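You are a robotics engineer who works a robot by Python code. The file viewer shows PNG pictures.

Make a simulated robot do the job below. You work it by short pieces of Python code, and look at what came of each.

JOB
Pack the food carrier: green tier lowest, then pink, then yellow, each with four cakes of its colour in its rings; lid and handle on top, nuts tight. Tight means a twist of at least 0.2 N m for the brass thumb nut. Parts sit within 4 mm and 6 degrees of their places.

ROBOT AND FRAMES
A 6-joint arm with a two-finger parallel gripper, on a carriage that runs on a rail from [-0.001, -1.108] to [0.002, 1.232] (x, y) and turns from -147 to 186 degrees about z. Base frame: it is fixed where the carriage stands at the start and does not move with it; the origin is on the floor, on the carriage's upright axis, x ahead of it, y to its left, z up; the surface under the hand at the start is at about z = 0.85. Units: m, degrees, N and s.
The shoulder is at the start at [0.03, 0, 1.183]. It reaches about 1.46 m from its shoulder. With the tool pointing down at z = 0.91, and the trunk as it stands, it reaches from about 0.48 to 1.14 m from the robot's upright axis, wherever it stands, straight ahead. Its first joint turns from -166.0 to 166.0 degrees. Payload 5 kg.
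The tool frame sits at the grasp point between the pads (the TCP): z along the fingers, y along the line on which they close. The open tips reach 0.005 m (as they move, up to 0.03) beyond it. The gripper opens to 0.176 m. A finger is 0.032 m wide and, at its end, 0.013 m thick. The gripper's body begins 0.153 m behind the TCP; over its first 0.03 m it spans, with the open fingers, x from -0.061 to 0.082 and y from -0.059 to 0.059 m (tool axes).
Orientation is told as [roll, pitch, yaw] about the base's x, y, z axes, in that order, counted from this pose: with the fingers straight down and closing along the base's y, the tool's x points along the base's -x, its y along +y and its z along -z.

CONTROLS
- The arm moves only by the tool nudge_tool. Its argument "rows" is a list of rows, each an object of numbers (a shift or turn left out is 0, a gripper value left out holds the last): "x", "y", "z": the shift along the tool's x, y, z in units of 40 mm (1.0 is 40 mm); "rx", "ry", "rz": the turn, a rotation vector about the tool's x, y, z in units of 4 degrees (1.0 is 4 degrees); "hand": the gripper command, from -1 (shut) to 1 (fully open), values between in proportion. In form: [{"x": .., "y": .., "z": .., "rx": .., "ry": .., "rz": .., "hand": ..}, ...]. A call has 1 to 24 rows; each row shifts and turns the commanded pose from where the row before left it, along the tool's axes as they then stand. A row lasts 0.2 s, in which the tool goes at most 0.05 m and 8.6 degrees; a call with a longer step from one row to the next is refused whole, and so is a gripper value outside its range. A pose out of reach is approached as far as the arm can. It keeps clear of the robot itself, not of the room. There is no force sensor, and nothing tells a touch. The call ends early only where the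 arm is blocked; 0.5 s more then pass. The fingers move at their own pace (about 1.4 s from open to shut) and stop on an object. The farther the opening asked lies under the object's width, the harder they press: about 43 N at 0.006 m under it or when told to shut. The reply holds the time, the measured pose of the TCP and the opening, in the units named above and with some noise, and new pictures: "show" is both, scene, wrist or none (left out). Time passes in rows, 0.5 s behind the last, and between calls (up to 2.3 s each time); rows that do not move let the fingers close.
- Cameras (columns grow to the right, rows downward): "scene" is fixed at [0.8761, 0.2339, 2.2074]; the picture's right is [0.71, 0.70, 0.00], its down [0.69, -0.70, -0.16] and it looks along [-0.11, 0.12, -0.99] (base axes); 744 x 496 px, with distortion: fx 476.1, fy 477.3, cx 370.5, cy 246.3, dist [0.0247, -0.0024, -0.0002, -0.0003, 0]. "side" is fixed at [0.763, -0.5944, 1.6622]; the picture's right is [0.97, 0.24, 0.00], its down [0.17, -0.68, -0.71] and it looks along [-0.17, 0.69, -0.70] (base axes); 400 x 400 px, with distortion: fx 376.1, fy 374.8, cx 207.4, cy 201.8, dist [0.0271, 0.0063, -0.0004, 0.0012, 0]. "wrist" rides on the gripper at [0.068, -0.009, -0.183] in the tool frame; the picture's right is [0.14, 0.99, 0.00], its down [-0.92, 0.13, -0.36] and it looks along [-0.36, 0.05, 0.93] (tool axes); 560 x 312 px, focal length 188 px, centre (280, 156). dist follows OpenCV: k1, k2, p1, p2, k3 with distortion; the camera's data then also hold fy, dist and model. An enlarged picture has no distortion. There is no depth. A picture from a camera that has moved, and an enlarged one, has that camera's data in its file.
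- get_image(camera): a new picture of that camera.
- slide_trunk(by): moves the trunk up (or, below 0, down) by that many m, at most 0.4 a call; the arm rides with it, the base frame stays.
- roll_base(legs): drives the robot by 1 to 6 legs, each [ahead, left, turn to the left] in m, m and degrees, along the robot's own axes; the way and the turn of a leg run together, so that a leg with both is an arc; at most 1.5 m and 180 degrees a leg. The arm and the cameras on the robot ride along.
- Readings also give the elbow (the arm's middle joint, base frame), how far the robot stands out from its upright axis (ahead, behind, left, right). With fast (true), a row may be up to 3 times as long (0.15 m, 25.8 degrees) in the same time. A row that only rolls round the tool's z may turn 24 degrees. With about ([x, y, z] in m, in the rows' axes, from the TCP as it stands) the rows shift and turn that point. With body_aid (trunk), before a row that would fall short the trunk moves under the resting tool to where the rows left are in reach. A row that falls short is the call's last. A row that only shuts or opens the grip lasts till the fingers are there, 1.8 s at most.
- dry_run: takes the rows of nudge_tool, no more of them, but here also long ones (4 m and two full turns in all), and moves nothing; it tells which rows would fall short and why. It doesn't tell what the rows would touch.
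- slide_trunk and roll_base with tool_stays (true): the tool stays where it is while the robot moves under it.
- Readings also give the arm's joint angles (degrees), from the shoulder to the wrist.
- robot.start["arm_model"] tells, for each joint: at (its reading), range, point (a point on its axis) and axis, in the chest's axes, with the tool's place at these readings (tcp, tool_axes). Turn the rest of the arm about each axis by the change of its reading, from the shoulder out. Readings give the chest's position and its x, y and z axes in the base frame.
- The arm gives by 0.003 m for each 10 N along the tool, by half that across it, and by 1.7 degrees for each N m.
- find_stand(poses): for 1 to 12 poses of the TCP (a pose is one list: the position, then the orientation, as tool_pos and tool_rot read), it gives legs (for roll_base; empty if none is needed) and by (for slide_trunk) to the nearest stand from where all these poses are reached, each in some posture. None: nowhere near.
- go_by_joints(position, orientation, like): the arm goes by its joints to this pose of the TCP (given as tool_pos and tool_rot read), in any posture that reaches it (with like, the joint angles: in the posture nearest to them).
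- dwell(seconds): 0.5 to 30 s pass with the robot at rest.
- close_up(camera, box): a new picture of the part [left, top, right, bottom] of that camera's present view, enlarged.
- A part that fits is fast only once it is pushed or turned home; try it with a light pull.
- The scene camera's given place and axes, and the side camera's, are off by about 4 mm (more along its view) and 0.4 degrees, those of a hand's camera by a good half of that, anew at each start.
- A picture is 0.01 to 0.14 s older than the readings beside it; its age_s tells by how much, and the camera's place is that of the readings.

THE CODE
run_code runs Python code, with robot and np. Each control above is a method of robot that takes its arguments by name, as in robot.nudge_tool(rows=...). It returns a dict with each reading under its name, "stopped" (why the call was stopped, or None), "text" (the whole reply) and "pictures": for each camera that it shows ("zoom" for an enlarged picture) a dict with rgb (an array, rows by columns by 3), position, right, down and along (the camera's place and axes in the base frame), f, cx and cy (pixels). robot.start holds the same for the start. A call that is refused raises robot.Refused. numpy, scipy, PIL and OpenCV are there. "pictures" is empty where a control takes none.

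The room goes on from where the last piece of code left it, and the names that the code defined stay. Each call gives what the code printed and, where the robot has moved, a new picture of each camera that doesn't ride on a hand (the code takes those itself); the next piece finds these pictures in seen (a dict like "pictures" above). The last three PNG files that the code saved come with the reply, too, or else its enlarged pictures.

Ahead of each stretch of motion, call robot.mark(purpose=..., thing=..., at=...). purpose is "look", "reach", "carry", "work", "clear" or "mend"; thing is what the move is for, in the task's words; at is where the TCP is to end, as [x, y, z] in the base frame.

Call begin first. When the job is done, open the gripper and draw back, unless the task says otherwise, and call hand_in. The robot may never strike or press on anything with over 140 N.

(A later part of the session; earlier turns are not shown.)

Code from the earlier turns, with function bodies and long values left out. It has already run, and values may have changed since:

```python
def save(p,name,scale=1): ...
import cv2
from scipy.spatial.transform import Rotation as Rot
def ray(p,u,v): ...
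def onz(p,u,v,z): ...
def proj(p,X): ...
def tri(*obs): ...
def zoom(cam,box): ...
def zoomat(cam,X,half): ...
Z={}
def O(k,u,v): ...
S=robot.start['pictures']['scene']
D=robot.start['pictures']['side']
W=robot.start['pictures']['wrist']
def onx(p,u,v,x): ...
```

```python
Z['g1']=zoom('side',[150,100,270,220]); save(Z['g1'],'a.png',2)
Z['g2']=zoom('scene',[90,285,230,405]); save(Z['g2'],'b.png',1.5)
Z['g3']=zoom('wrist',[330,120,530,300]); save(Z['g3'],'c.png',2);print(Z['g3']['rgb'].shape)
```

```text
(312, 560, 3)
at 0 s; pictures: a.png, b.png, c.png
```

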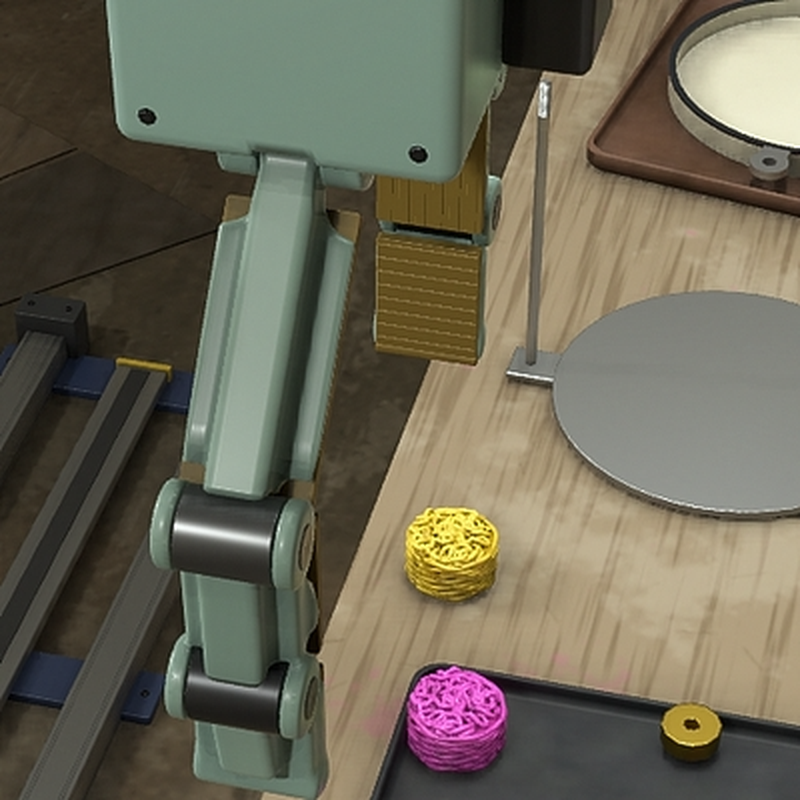

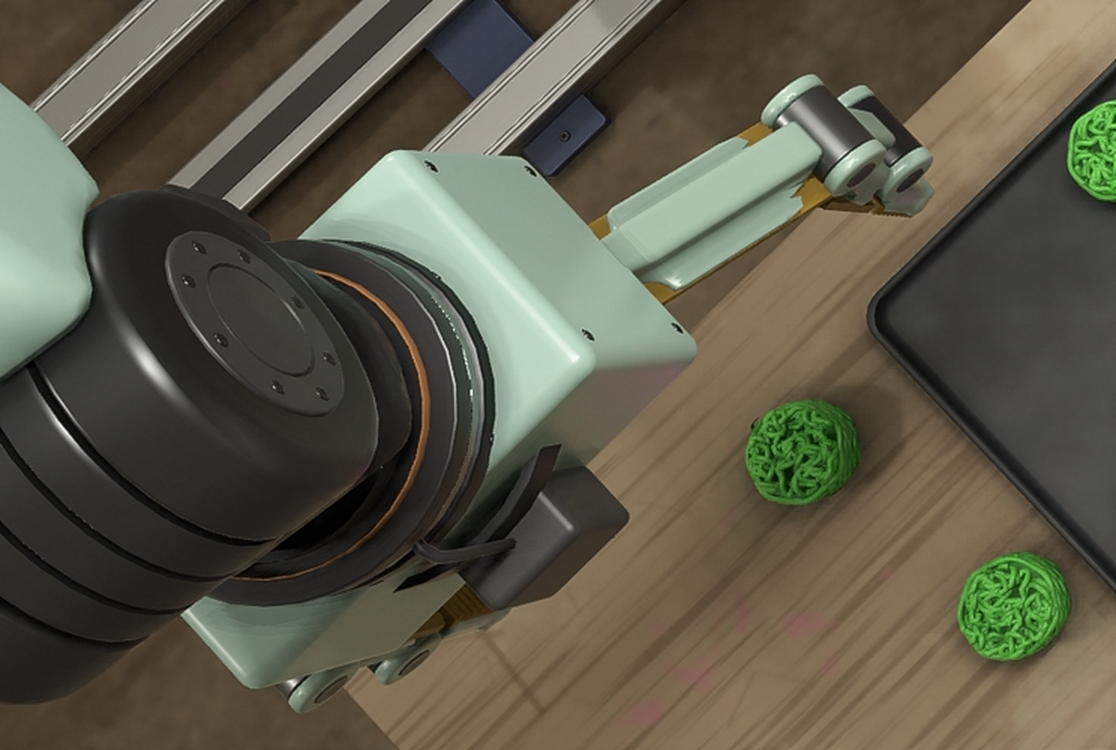

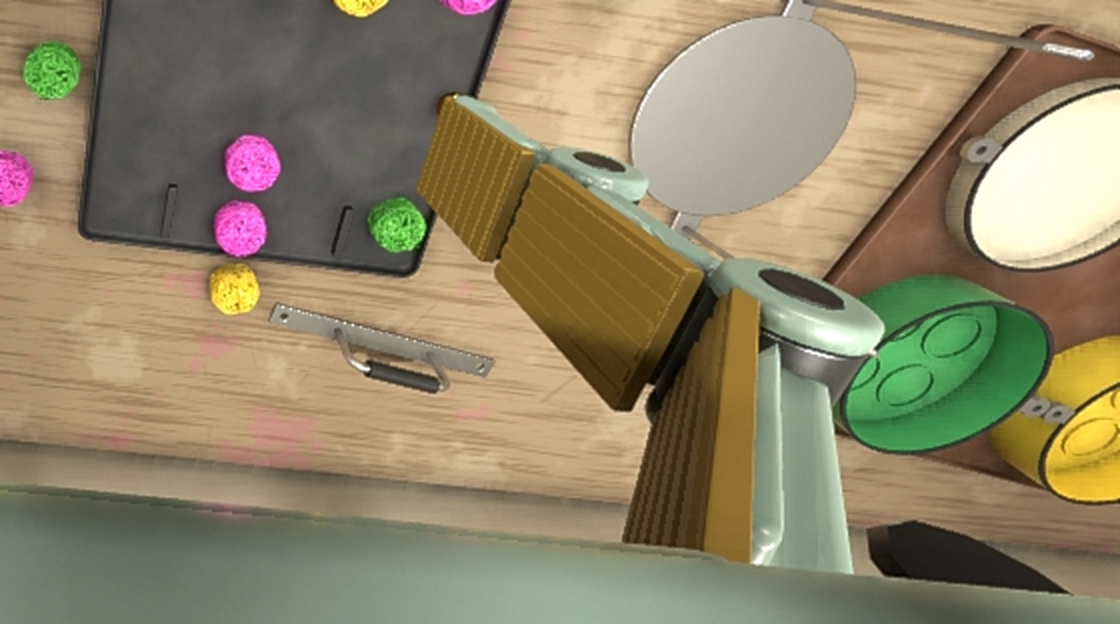

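```python
R0=np.diag([-1.,1,-1])
def Rof(rot): return Rot.from_euler('xyz',rot,degrees=True).as_matrix()@R0
Rt=Rof(robot.start['tool_rot']);Pt=np.array(robot.start['tool_pos'])
def totool(X,P=None,R=None):
    return (Rt if R is None else R).T@(np.array(X)-(Pt if P is None else P))
def on_tool_x(p,u,v,x,P=None,R=None):
    P=Pt if P is None else P;R=Rt if R is None else R
    o,d=ray(p,u,v);o=R.T@(o-P);d=R.T@d
    return o+d*(x-o[0])/d[0]
for n,u,v,x in [('tip',455,96,.016),('tipouter',480,103,.016),('padtop',533,153,.016),('dj',598,160,.019),('djouter',648,185,.018),('mid0',540,167,.016),('mid1',700,268,.016),('mj',802,288,.02),('mjout',885,325,.019)]:
    print(n,on_tool_x(Z['g3'],u/2,v/2,x))
print('far tip',on_tool_x(Z['g3'],418/2,195/2,-.016))
print('dj',totool(tri((Z['g3'],598/2,160/2),)[0]) if 0 else '')
# side: far finger pad corners
def on_tool_y(p,u,v,y):
    o,d=ray(p,u,v);o=Rt.T@(o-Pt);d=Rt.T@d
    return o+d*(y-o[1])/d[1]
for u,v in [(377,235),(483,248),(375,358),(477,363)]: print(on_tool_y(Z['g1'],u/2,v/2,.088))
print('dj +x face',totool(tri((Z['g1'],496/2,203/2),(Z['g2'],908/1.5,180/1.5))[0]))
print('cam in tool',totool(W['position']),Rt.T@W['right'],Rt.T@W['down'],Rt.T@W['along'])
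def fitcircle(P):
    P=np.array(P)[:,:2];A=np.c_[2*P,np.ones(len(P))];s=np.linalg.lstsq(A,(P**2).sum(1),rcond=None)[0]
    r=np.sqrt(s[2]+s[0]**2+s[1]**2);return s[:2],r,np.abs(np.linalg.norm(P-s[:2],axis=1)-r).max()
print('green near',tri(O('t_green',276,561),O('s_green',331,505)))
print('green far',tri(O('t_green',805,173),O('s_green',458,171)))
print('yel near',tri(O('t_green',864,128),O('s_green',470,137)))
```

```text
tip [0.016  0.0942 0.0079]
tipouter [0.016  0.1001 0.0036]
padtop [ 0.016   0.0942 -0.0362]
dj [ 0.019   0.1046 -0.0438]
djouter [ 0.018   0.1102 -0.0535]
mid0 [ 0.016   0.0905 -0.0454]
mid1 [ 0.016   0.0962 -0.0859]
mj [ 0.02    0.1031 -0.0962]
mjout [ 0.019   0.1104 -0.1028]
far tip [-0.016   0.0891  0.0014]
dj 
[ 0.0158  0.088  -0.0373]
[-0.0165  0.088  -0.038 ]
[0.0166 0.088  0.0085]
[-0.0157  0.088   0.0045]
dj +x face [-0.0143  0.1107 -0.0391]
cam in tool [ 0.0671 -0.0087 -0.1836] [ 0.1362  0.9907 -0.0005] [-0.9238  0.1268 -0.3612] [-0.3578  0.0497  0.9325]
green near (array([0.8793, 0.6136, 0.895 ]), [2.6, 2.6])
green far (array([0.9134, 0.8223, 0.8957]), [2.5, 2.5])
yel near (array([0.917 , 0.8465, 0.8955]), [2.6, 2.6])
at 0 s; pictures: none, as the robot has not moved
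```

```python
r=robot.get_image(camera='wrist'); print(r.keys()); print(r['text'])
ps=[robot.get_image(camera='wrist')['pictures']['wrist'] for i in range(8)]
for p in ps: print(p['position'],p['right'],p['along'])
print(robot.dry_run(rows=[{'z':0.0}])['text'])
def rimfit(k,z,seed_c,seed_r,s=1.0,dark=75):
    p=Z[k];g=np.asarray(p['rgb']).astype(float).max(2)
    from scipy.ndimage import map_coordinates
    out=[];inn=[]
    for a in np.radians(np.arange(0,360,4)):
        rr=np.arange(seed_r-.012,seed_r+.010,.0001)
        X=np.c_[seed_c[0]+rr*np.cos(a),seed_c[1]+rr*np.sin(a),np.full(len(rr),z)]
        uv=proj(p,X)-.5
        val=map_coordinates(g,[uv[:,1],uv[:,0]],order=1,mode='nearest')
        yield a,rr,val
# outer/inner rim picks by hand
pk=[(550,91),(849,365),(289,340),(590,619),(775,175),(365,532)]
P=[onz(Z['t_pink'],u/1.5,v/1.5,.896) for u,v in pk];print('pink',fitcircle(P))
pk=[(530,105),(815,380),(259,365),(545,639),(742,195),(330,545)]
P=[onz(Z['t_lid'],u/1.5,v/1.5,.8695) for u,v in pk];print('lid',fitcircle(P))
pk=[(555,163),(839,440),(272,435),(557,719)]
P=[onz(Z['t_base'],u/1.5,v/1.5,.851) for u,v in pk];print('base',fitcircle(P))
for nm,c,rr in [('r1',(529,257),0),('r2',(371,373),0),('r3',(655,416),0),('r4',(497,532),0)]:
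    print(nm,onz(Z['t_green'],c[0]/1.5,c[1]/1.5,.856))
print('ring outer,inner',np.linalg.norm(onz(Z['t_green'],445/1.5,257/1.5,.856)-onz(Z['t_green'],613/1.5,257/1.5,.856)),np.linalg.norm(onz(Z['t_green'],453/1.5,257/1.5,.856)-onz(Z['t_green'],605/1.5,257/1.5,.856)))
print('ring z',tri(O('t_green',529,257),O('s_green',291,360)),tri(O('t_green',655,416),O('s_green',492,404)))
```

```text
dict_keys(['stopped', 'text', 'taken', 'pictures'])
taken
[ 0.5585 -0.0868  1.379 ] [-0.1362  0.9907  0.0003] [ 0.3594  0.0497 -0.9319]
[ 0.5585 -0.0868  1.379 ] [-0.1362  0.9907  0.0003] [ 0.3594  0.0497 -0.9319]
[ 0.5585 -0.0868  1.379 ] [-0.1362  0.9907  0.0003] [ 0.3594  0.0497 -0.9319]
[ 0.5585 -0.0868  1.379 ] [-0.1362  0.9907  0.0003] [ 0.3594  0.0497 -0.9319]
[ 0.5585 -0.0868  1.379 ] [-0.1362  0.9907  0.0003] [ 0.3594  0.0497 -0.9319]
[ 0.5585 -0.0868  1.379 ] [-0.1362  0.9907  0.0003] [ 0.3594  0.0497 -0.9319]
[ 0.5585 -0.0868  1.379 ] [-0.1362  0.9907  0.0003] [ 0.3594  0.0497 -0.9319]
[ 0.5585 -0.0868  1.379 ] [-0.1362  0.9907  0.0003] [ 0.3594  0.0497 -0.9319]
every row is in reach
pink (array([0.7312, 0.984 ]), np.float64(0.09157877718554024), np.float64(0.0015978302324631405))
lid (array([0.6927, 0.7516]), np.float64(0.09101186792091702), np.float64(0.0004236401919782695))
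base (array([0.6834, 0.4514]), np.float64(0.09167096446110716), np.float64(6.663299432319025e-05))
r1 [0.8669 0.7566 0.856 ]
r2 [0.8566 0.6922 0.856 ]
r3 [0.9314 0.7459 0.856 ]
r4 [0.9208 0.6819 0.856 ]
ring outer,inner 0.05444139224567962 0.049256497746091046
ring z (array([0.8695, 0.7558, 0.8573]), [2.6, 2.6]) (array([0.9339, 0.7451, 0.8571]), [2.6, 2.6])
at 0 s; pictures: scene, side
```

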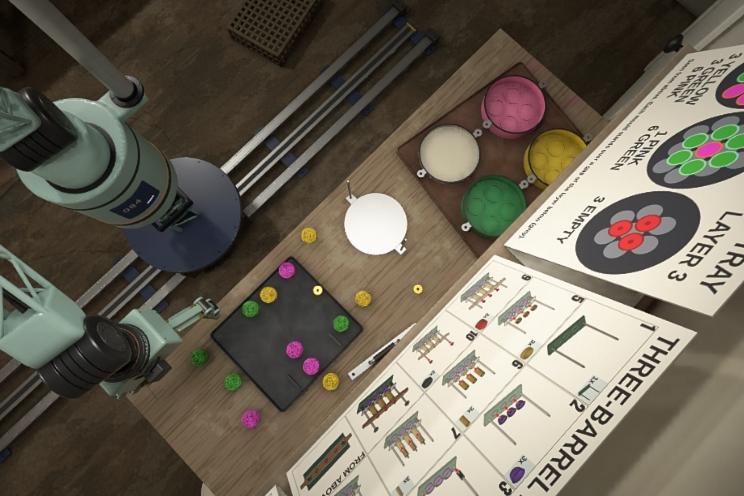

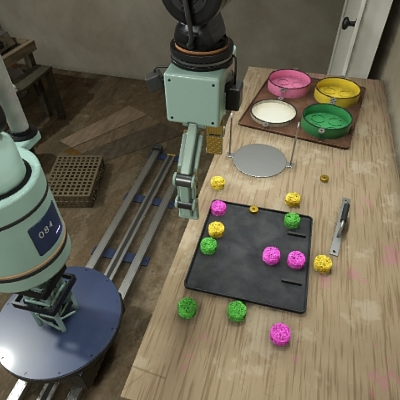

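```python
def hsvmask(rgb,col):
    h=cv2.cvtColor(np.asarray(rgb).astype('uint8'),cv2.COLOR_RGB2HSV).astype(int)
    H,Sa,V=h[...,0],h[...,1],h[...,2]
    if col=='g': m=(H>40)&(H<80)&(Sa>100)&(V>25)
    if col=='p': m=(H>138)&(H<172)&(Sa>100)&(V>50)
    if col=='y': m=(H>17)&(H<34)&(Sa>150)&(V>70)
    return m.astype('uint8')
from scipy import ndimage as ndi
cake_px={'g1':(341,323),'g2':(250,309),'g3':(233,382),'g4':(199,357),'p1':(287,270),'p2':(294,350),'p3':(311,366),'p4':(251,419),'y1':(309,235),'y2':(363,299),'y3':(268,295),'y4':(331,382)}
C0={k:onz(S,*uv,.862) for k,uv in cake_px.items()}
def silhouette(p,X,col):
    m=hsvmask(p['rgb'],col)
    m=ndi.binary_fill_holes(cv2.morphologyEx(m,cv2.MORPH_CLOSE,np.ones((5,5),'uint8')))
    m=cv2.morphologyEx(m.astype('uint8'),cv2.MORPH_OPEN,np.ones((5,5),'uint8'))
    lab,n=ndi.label(m);u,v=proj(p,X)[0]
    cs=ndi.center_of_mass(m,lab,range(1,n+1));ar=ndi.sum(m,lab,range(1,n+1))
    i=min([i for i in range(n) if ar[i]>500],key=lambda i:np.hypot(cs[i][1]-u,cs[i][0]-v))
    return lab==i+1
CO={}
for k,X in C0.items():
    a=zoomat('scene',X,41);b=zoomat('side',X,33)
    ma=silhouette(a,X,k[0]);mb=silhouette(b,X,k[0])
    ca=np.array(ndi.center_of_mass(ma))[::-1]+.5;cb=np.array(ndi.center_of_mass(mb))[::-1]+.5
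    Xc,e=tri((a,*ca),(b,*cb))
    rect=cv2.minAreaRect(np.argwhere(ma)[:,::-1].astype('float32'))[1]
    dep=(Xc-a['position'])@a['along']
    CO[k]=[(a,*ca),(b,*cb)]
    print(k,Xc,e,np.array(rect)*dep/a['f'],ma.sum(),mb.sum())
Z['s_cake']=zoom('side',[290,225,357,292]); save(Z['s_cake'],'a.png',2)
Z['s_handle']=zoom('side',[308,192,375,259]); save(Z['s_handle'],'b.png',2)
Z['t_nuts']=zoom('scene',[306,250,430,333]); save(Z['t_nuts'],'c.png',1.5)
```

```text
g1 [0.8181 0.1782 0.8611] [2.7, 2.7] [0.0453 0.0443] 7843 7975
g2 [0.6079 0.03   0.8597] [1.9, 1.9] [0.0458 0.0486] 8551 9070
g3 [ 0.7181 -0.1394  0.8519] [2.6, 2.6] [0.0449 0.0511] 9077 12248
g4 [ 0.6026 -0.1598  0.8515] [2.0, 2.0] [0.0451 0.0512] 9077 12111
p1 [0.6022 0.1761 0.8608] [1.9, 1.9] [0.0476 0.0463] 8100 7196
p2 [0.7766 0.0385 0.8599] [2.6, 2.6] [0.0467 0.0467] 8499 9679
p3 [0.8408 0.0402 0.8602] [2.9, 2.9] [0.0449 0.0478] 8553 9947
p4 [ 0.8227 -0.1714  0.8521] [3.0, 3.0] [0.0451 0.0512] 9447 13962
y1 [0.574  0.2901 0.8555] [1.9, 1.9] [0.0478 0.0448] 7586 5839
y2 [0.8133 0.2702 0.8567] [2.3, 2.3] [0.0444 0.0444] 7345 6490
y3 [0.6151 0.0922 0.8601] [2.1, 2.1] [0.0452 0.0479] 8181 7730
y4 [0.9091 0.0479 0.8544] [3.2, 3.2] [0.0477 0.0455] 8556 9788
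at 0 s; pictures: a.png, b.png, c.png
```

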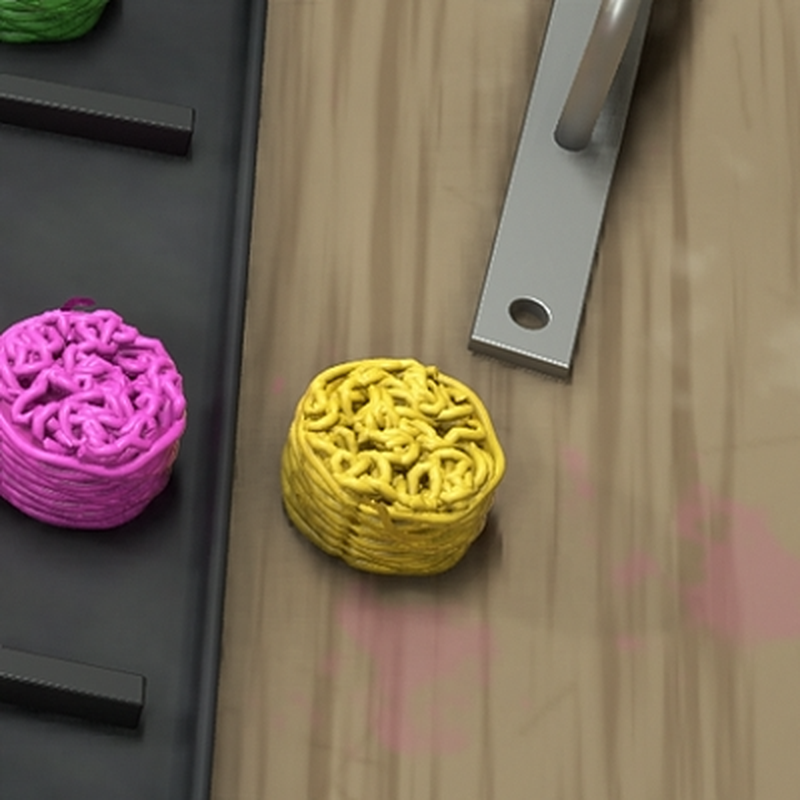

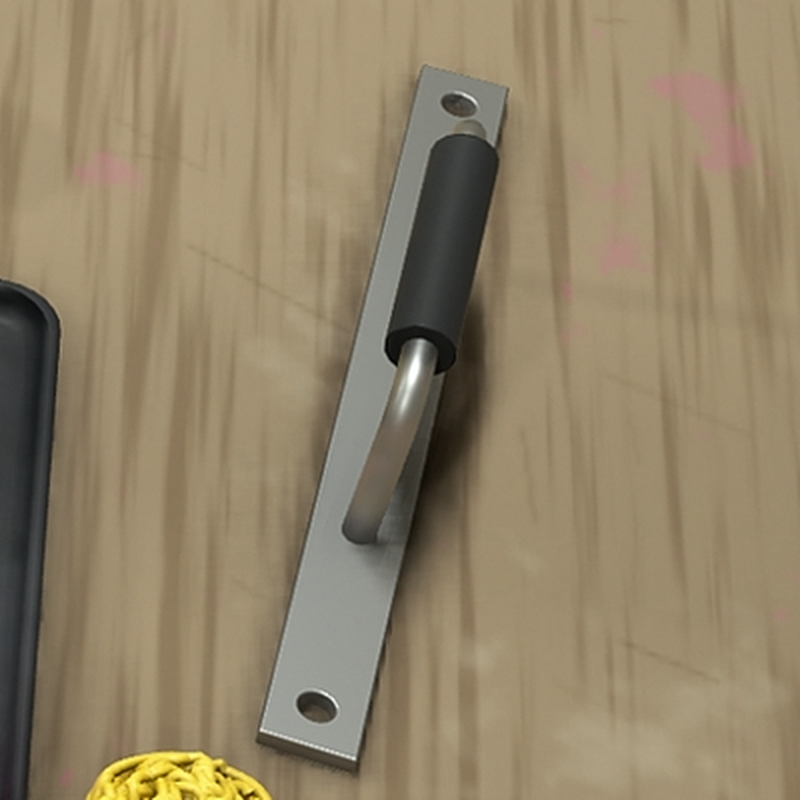

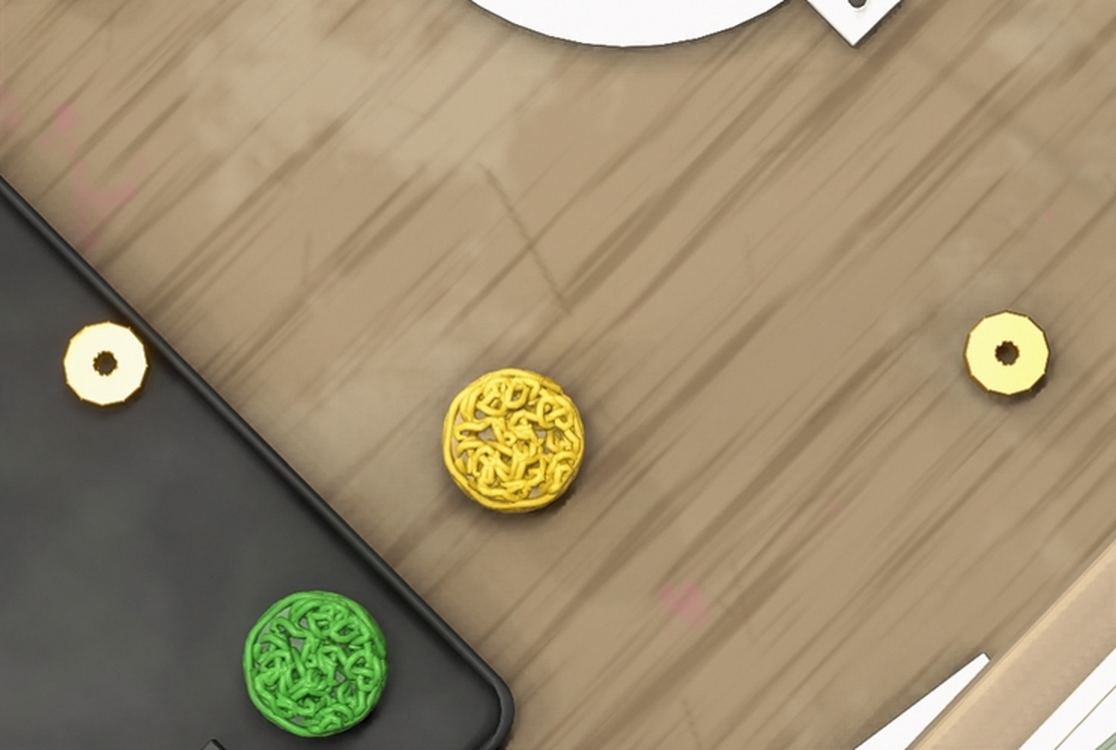

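```python
CK={k:tri(*v)[0] for k,v in CO.items()}
def wzoomat(X,half,W_=None):
    p=W_ if W_ is not None else robot.get_image(camera='wrist')['pictures']['wrist']
    u,v=proj(p,X)[0]; hw=half*560/312
    u=np.clip(u,hw,560-hw);v=np.clip(v,half,312-half)
    return zoom('wrist',[u-hw,v-half,u+hw,v+half])
def centroid(p,X,col):
    m=silhouette(p,X,col); return np.array(ndi.center_of_mass(m))[::-1]+.5,m
WO={}
for k,X in CK.items():
    try:
        a=wzoomat(X,26,W); c,m=centroid(a,X,k[0])
        WO[k]=(a,*c); print(k,c-proj(a,X)[0],m.sum(),tri(*CO[k],WO[k]))
    except Exception as e: print(k,e)
Z['w0_base']=zoom('wrist',[405,105,560,192]); save(Z['w0_base'],'a.png',2)
Z['w0_h']=zoom('wrist',[300,190,394,242]); save(Z['w0_h'],'b.png',2)
Z['s_nuts']=zoom('side',[245,155,335,245]); save(Z['s_nuts'],'c.png',2)
```

```text
g1 [-5.2792 10.1569] 7368 (array([0.8194, 0.1764, 0.8644]), [4.5, 1.7, 3.2])
g2 [-9.2473  6.6111] 9308 (array([0.6093, 0.0283, 0.8612]), [3.5, 1.0, 2.9])
g3 [-15.4082  10.164 ] 7691 (array([ 0.7197, -0.142 ,  0.8577]), [5.5, 1.4, 4.4])
g4 [-18.1119   6.8563] 9149 (array([ 0.6044, -0.1627,  0.8565]), [5.0, 1.3, 4.5])
p1 [-4.7743  6.3014] 10218 (array([0.6034, 0.1753, 0.8617]), [3.0, 1.0, 2.0])
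p2 [-9.3587  9.8165] 7437 (array([0.778 , 0.0362, 0.8635]), [4.8, 1.3, 3.7])
p3 [-8.788  10.9487] 7042 (array([0.8421, 0.0379, 0.8645]), [5.3, 1.7, 3.8])
p4 [-15.4874  11.6151] 6994 (array([ 0.8237, -0.1739,  0.8591]), [6.1, 2.0, 4.5])
y1 [-5.9942  5.7303] 9957 (array([0.5751, 0.2893, 0.8559]), [2.9, 1.0, 2.0])
y2 [74.7046  9.7213] 83262 (array([0.8101, 0.2782, 0.8674]), [8.2, 14.6, 21.2])
y3 [-7.2934  6.9618] 9126 (array([0.6164, 0.0909, 0.8613]), [3.5, 1.1, 2.6])
y4 [-8.0489 10.5442] 6077 (array([0.91  , 0.0456, 0.8589]), [5.4, 2.0, 3.6])
at 0 s; pictures: a.png, b.png, c.png
```

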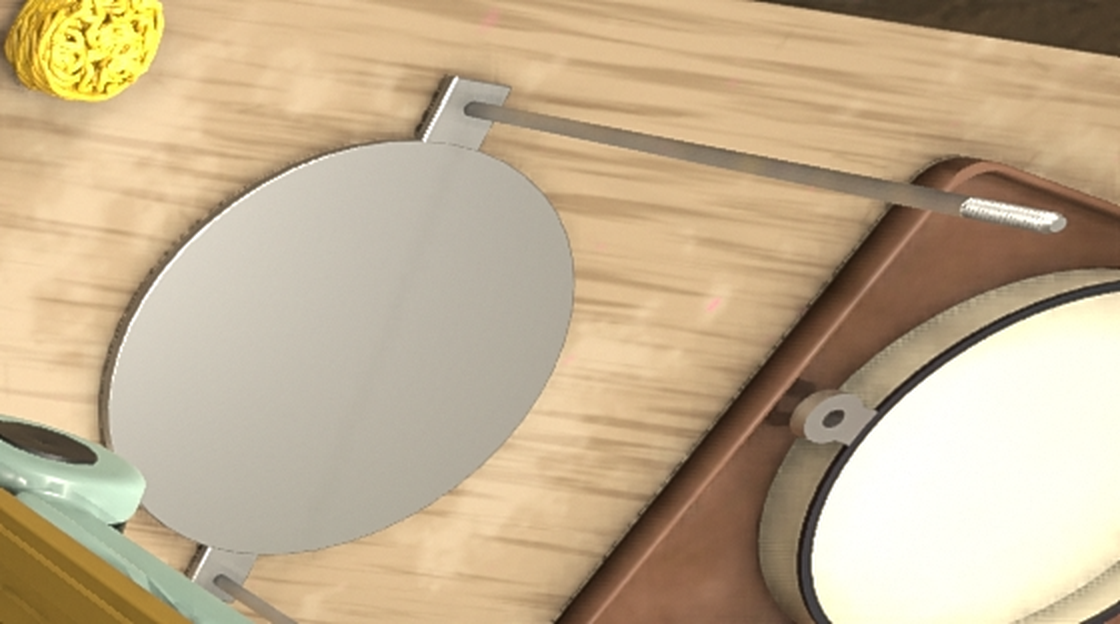

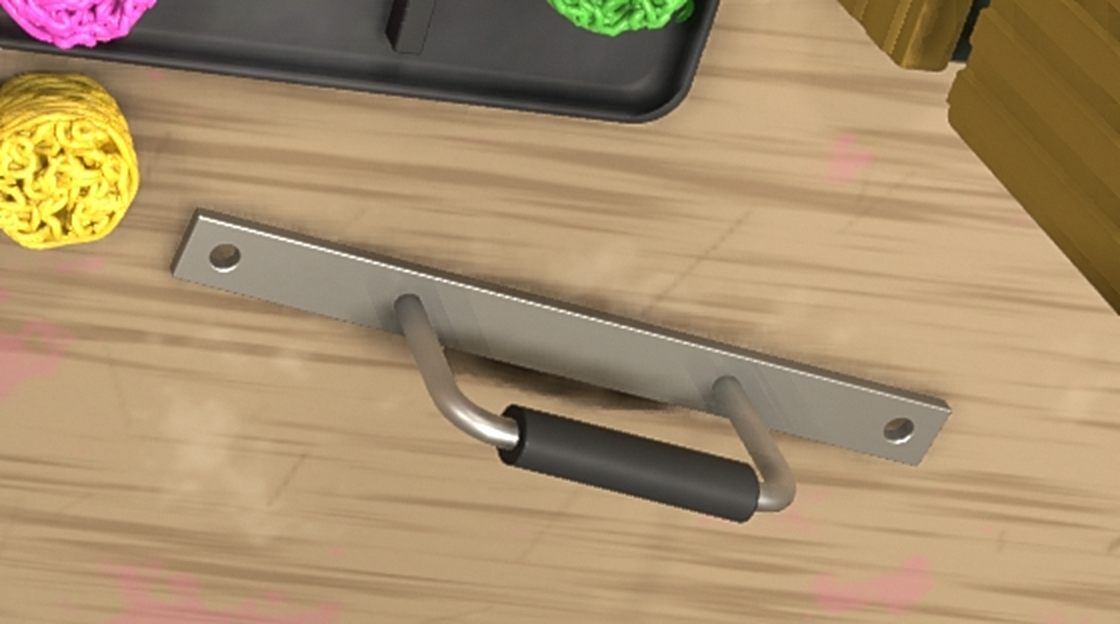

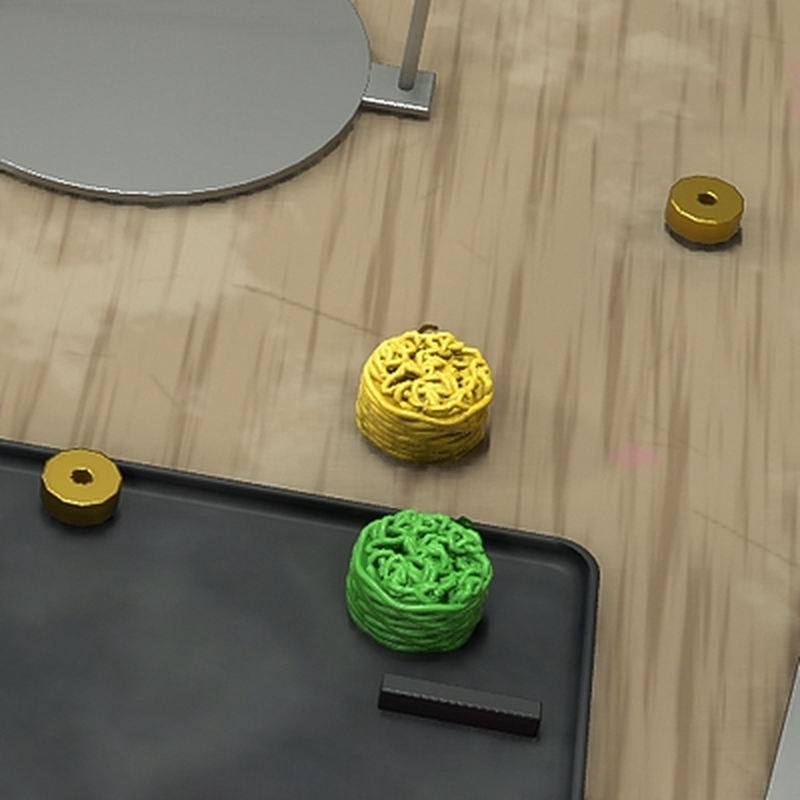

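```python
Z['w0_fl']=zoom('wrist',[104,112,230,182]); save(Z['w0_fl'],'a.png',2)
Z['w0_fr']=zoom('wrist',[334,135,460,205]); save(Z['w0_fr'],'b.png',2)
Z['s0_f']=zoom('side',[165,155,232,222]); save(Z['s0_f'],'c.png',2)
Z['t0_f']=zoom('scene',[130,275,254,358])
Z['t_handle']=zoom('scene',[320,305,444,388])
```

```text
at 0 s; pictures: a.png, b.png, c.png
```

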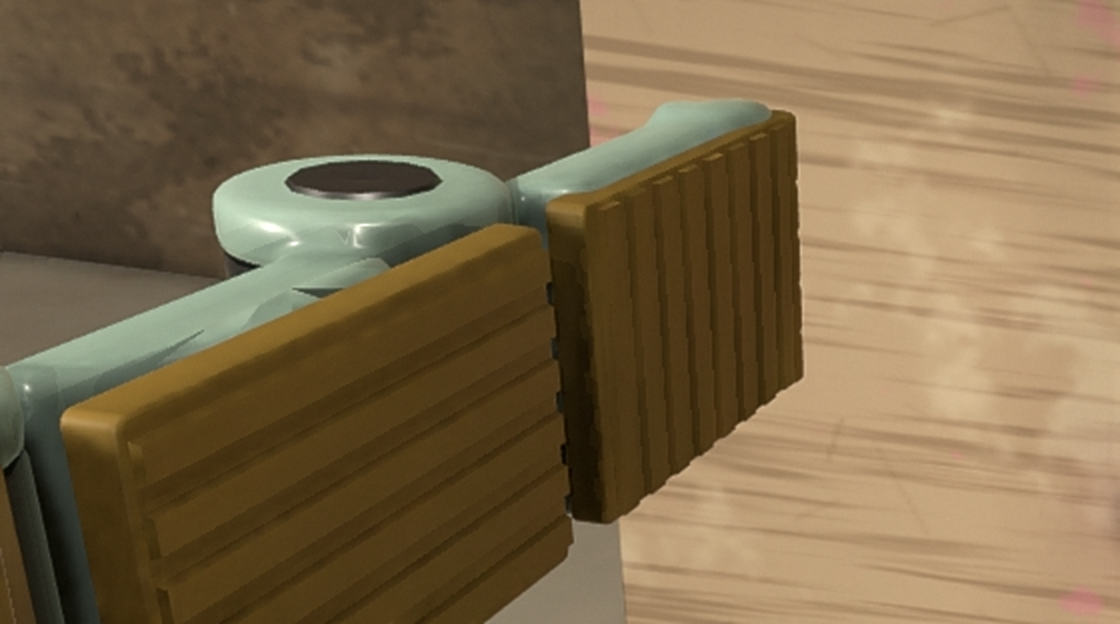

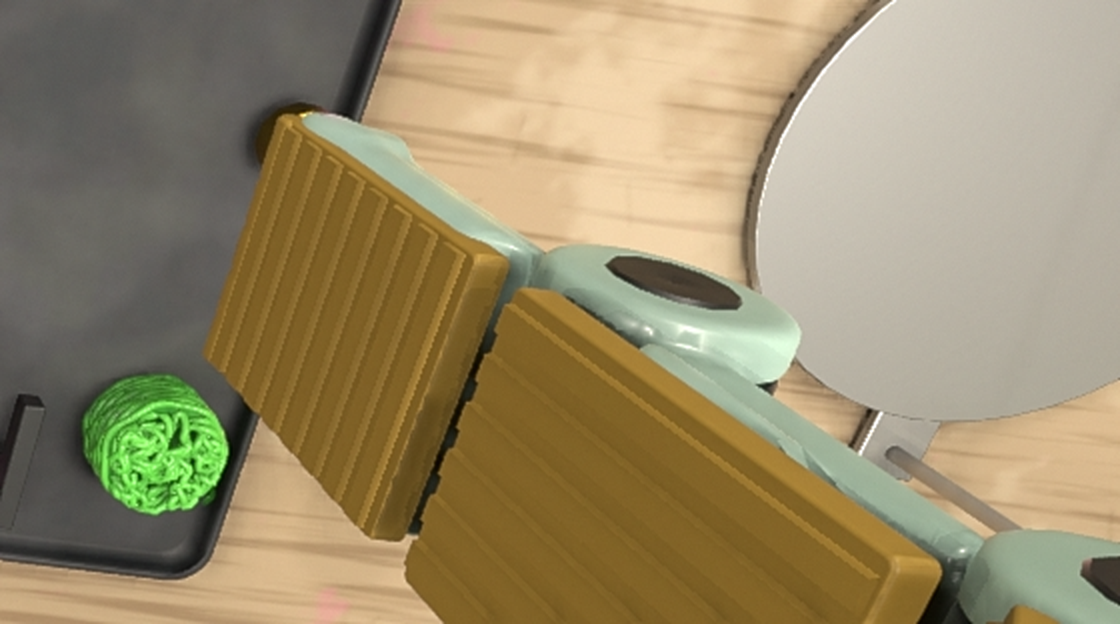

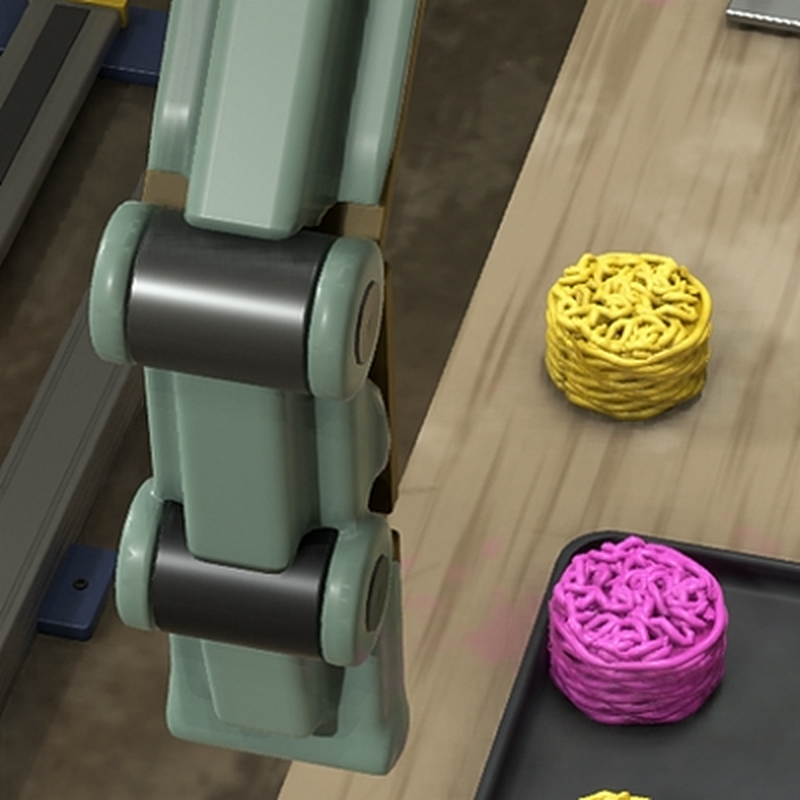

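```python
save(Z['t0_f'],'a.png',1.5);save(Z['t_handle'],'b.png',1.5)
print(robot.find_stand(poses=[[0.846,0.965,0.9,0,0,81],[0.82,-0.17,0.88,0,0,0],[0.58,0.454,1.06,0,0,0],[0.95,0.2,0.9,0,0,80]])['text'])
```

```text
legs: [[0.0004, 0.2988, 0.0]]
by: 0.0
at 0 s; pictures: scene, side, a.png, b.png
```

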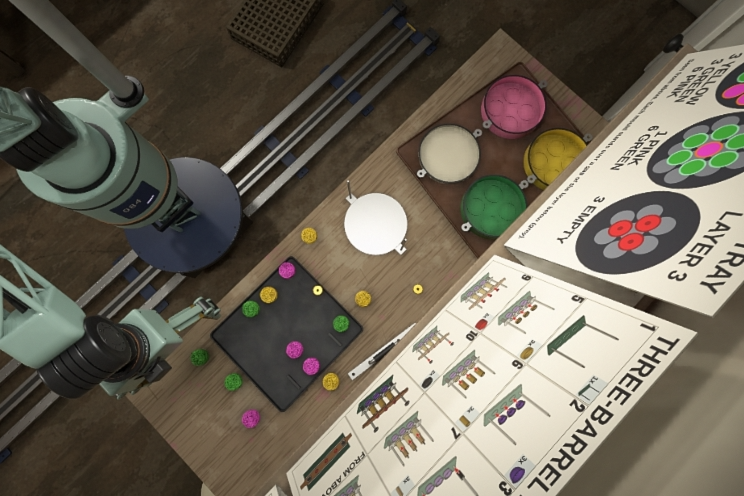

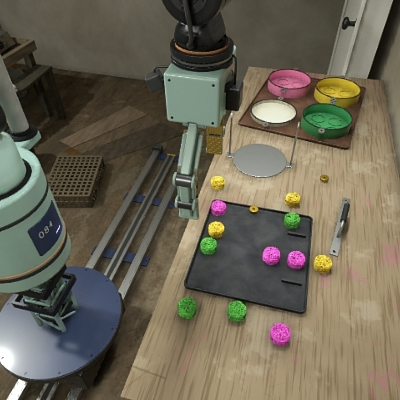

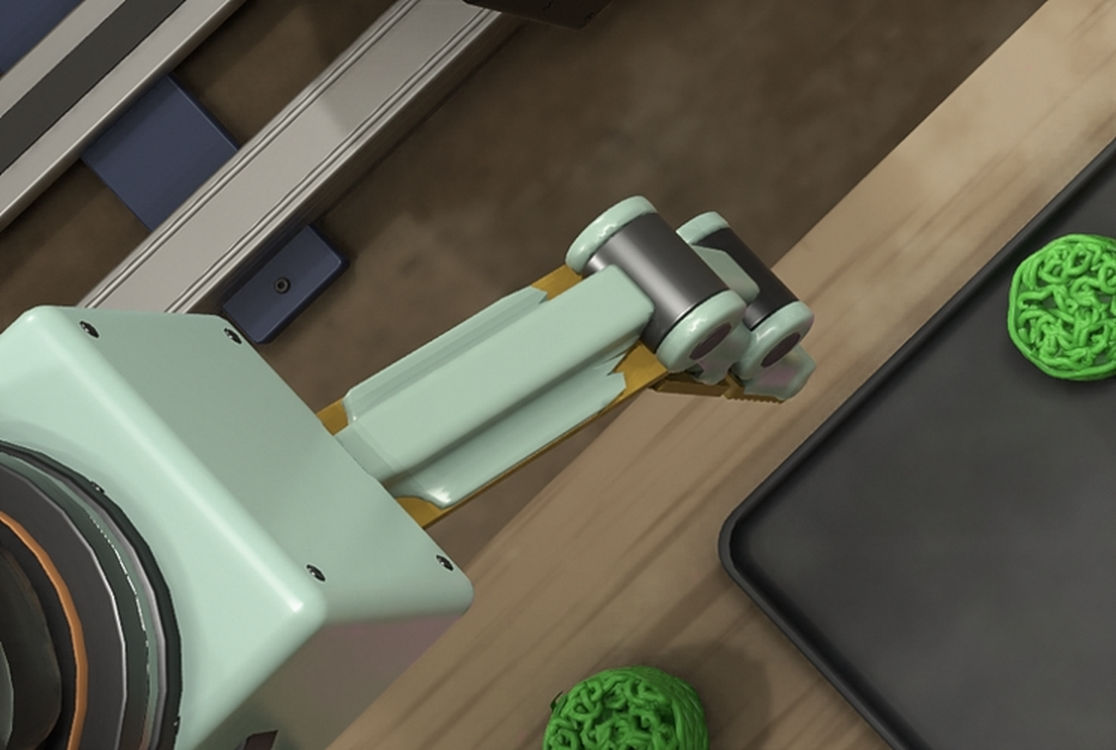

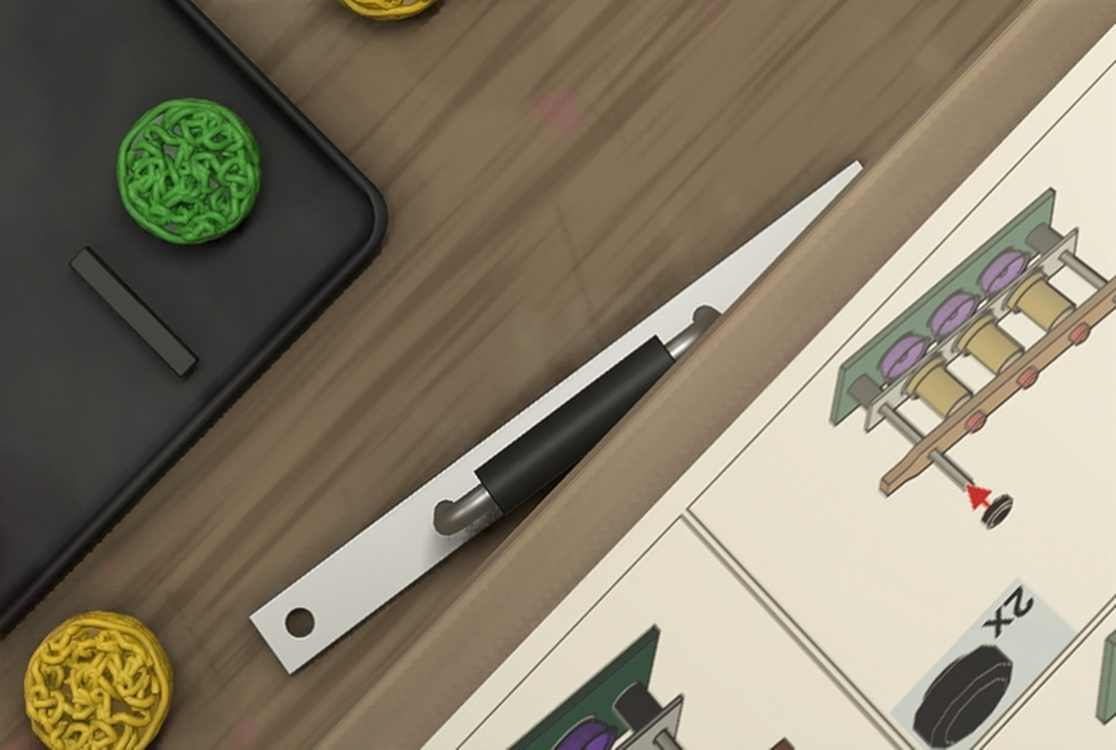

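```python
robot.mark(purpose='reach',thing='green tier',at=[0.626,0.272,1.195])
r=robot.roll_base(legs=[[0,0.35,0]]); print(r['text']); last=r
W1=robot.get_image(camera='wrist')['pictures']['wrist']; save(W1,'a.png',2)
print({a:b for a,b in W1.items() if a!='rgb'})
```

```text
clock: 2.6
tool_pos: [0.6275, 0.2724, 1.1947]
tool_rot: [0.0, -0.1, 0.1]
opening: 0.1757
joint angles: [7.4, 15.2, 0.0, 115.1, -0.1, 49.7, -7.4]
elbow: [0.2436, 0.3229, 1.7979]
trunk travel left (down, up): [-0.15, 0.2]
robot x, y, heading: [0.0023, 0.3532, 0.2]
stands out: [0.687, 0.247, 1.112, 1.688]
chest position: [0.0015, 0.3502, 1.1826]
chest axes: [[1.0, 0.0011, 0.0001], [-0.0011, 1.0, 0.0], [-0.0001, 0.0, 1.0]]
{'position': array([0.5603, 0.2637, 1.3792]), 'right': array([-0.1392,  0.9903, -0.0011]), 'down': array([0.9229, 0.1302, 0.3624]), 'along': array([ 0.3589,  0.0493, -0.9321]), 'f': 187.7, 'cx': 280.0, 'cy': 156.0, 'age_s': 0.027}
at 3 s; pictures: scene, side, a.png
```

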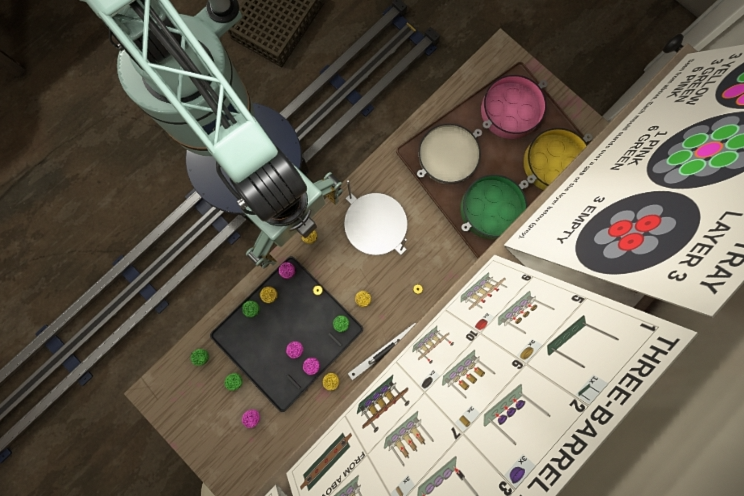

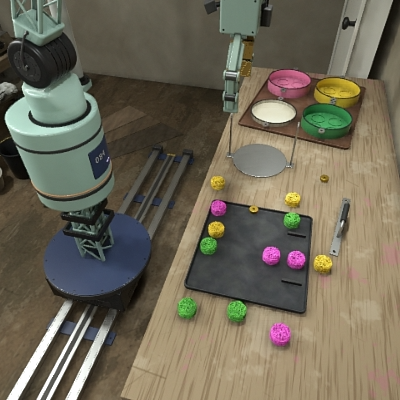

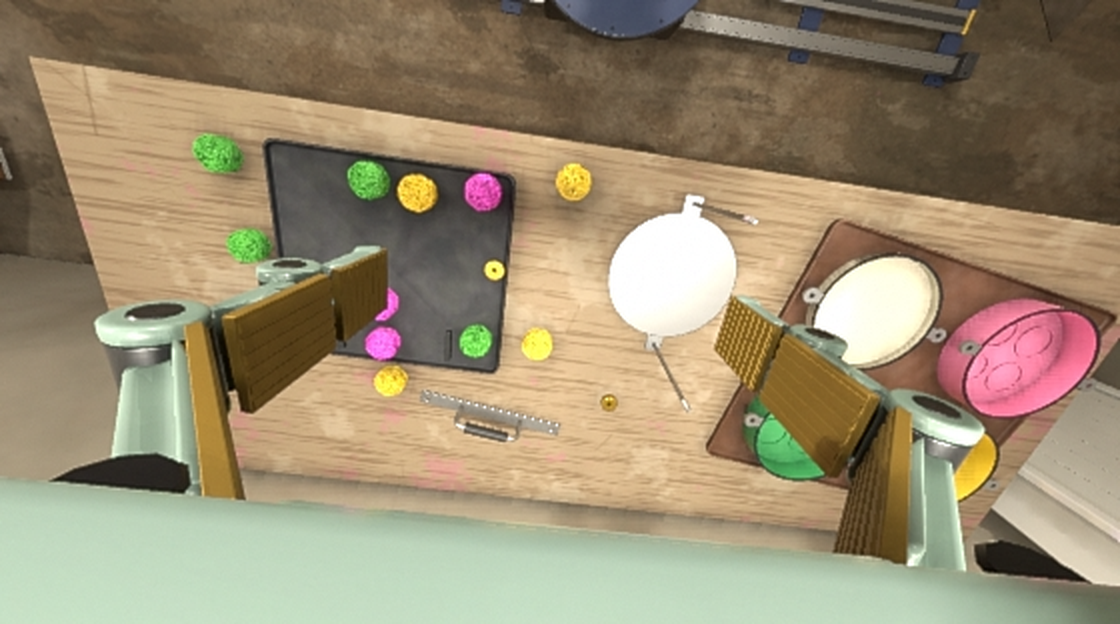

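```python
WO1={}
for k,X in CK.items():
    if k in('p2','p4'):continue
    try:
        a=wzoomat(X,26,W1); c,m=centroid(a,X,k[0])
        WO1[k]=(a,*c); print(k,c-proj(a,X)[0],m.sum())
    except Exception as e: print(k,e)
Z['w1_A']=zoom('wrist',[325,85,419,137]); save(Z['w1_A'],'a.png',2)
Z['w1_B']=zoom('wrist',[293,163,387,215]); save(Z['w1_B'],'b.png',2)
Z['w1_L']=zoom('wrist',[396,135,496,191]); save(Z['w1_L'],'c.png',2)
Z['w1_h']=zoom('wrist',[200,180,294,232]);Z['w1_n']=zoom('wrist',[200,110,294,162])
Z['s1_f']=zoom('side',[205,45,272,112]);Z['t1_f']=zoom('scene',[235,165,385,275])
```

```text
g1 [-15.9178  10.2299] 7356
g2 [-27.2511   5.9728] 11525
g3 [-35.8652  10.1061] 10811
g4 [-42.2153   5.3757] 13650
p1 [-20.6151   6.0712] 9957
p3 [-20.5336  11.6451] 8005
y1 [-15.4757   6.1036] 9173
y2 [-12.9298   7.7181] 6639
y3 [-25.0659   6.2418] 10548
y4 [-18.4749  11.8856] 6830
at 3 s; pictures: a.png, b.png, c.png
```

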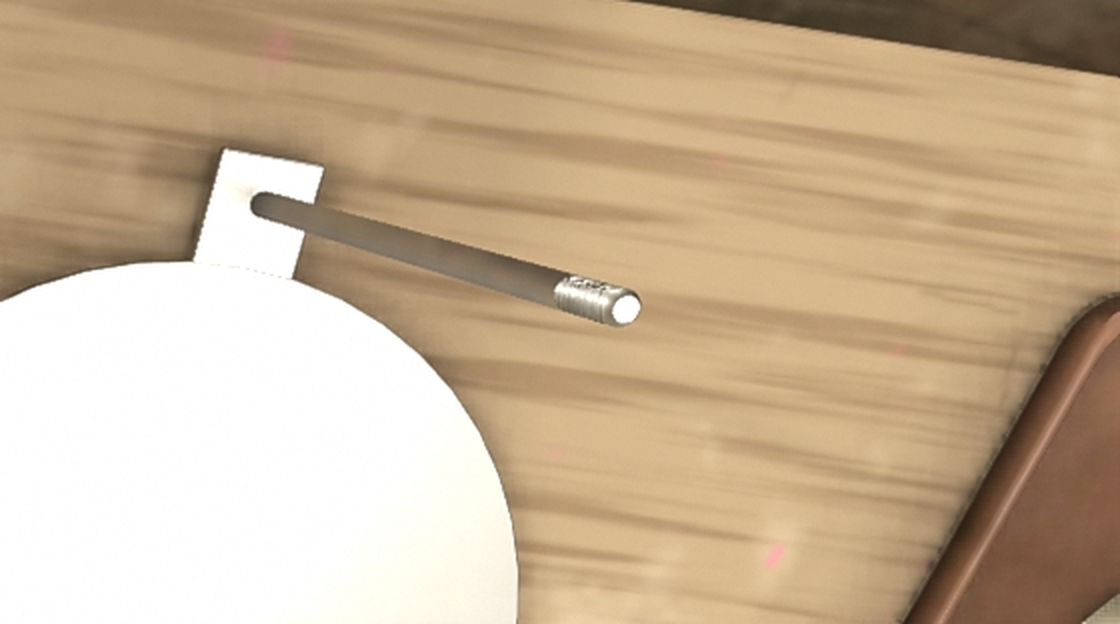

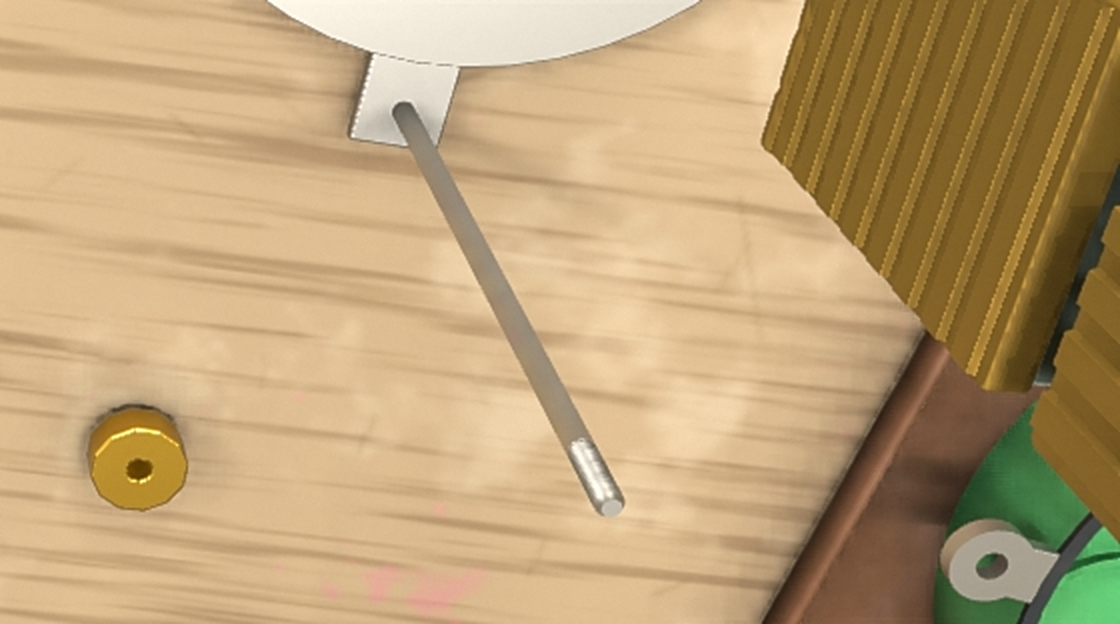

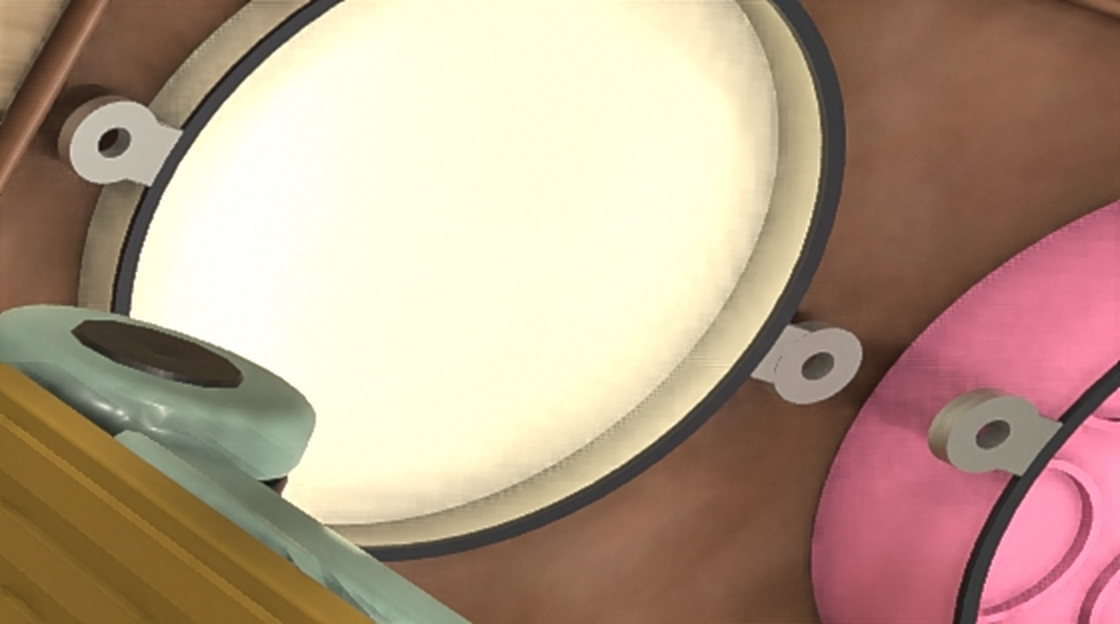

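```python
save(Z['w1_h'],'a.png',2);save(Z['w1_n'],'b.png',2);save(Z['s1_f'],'c.png',2)
```

```text
at 3 s; pictures: a.png, b.png, c.png
```

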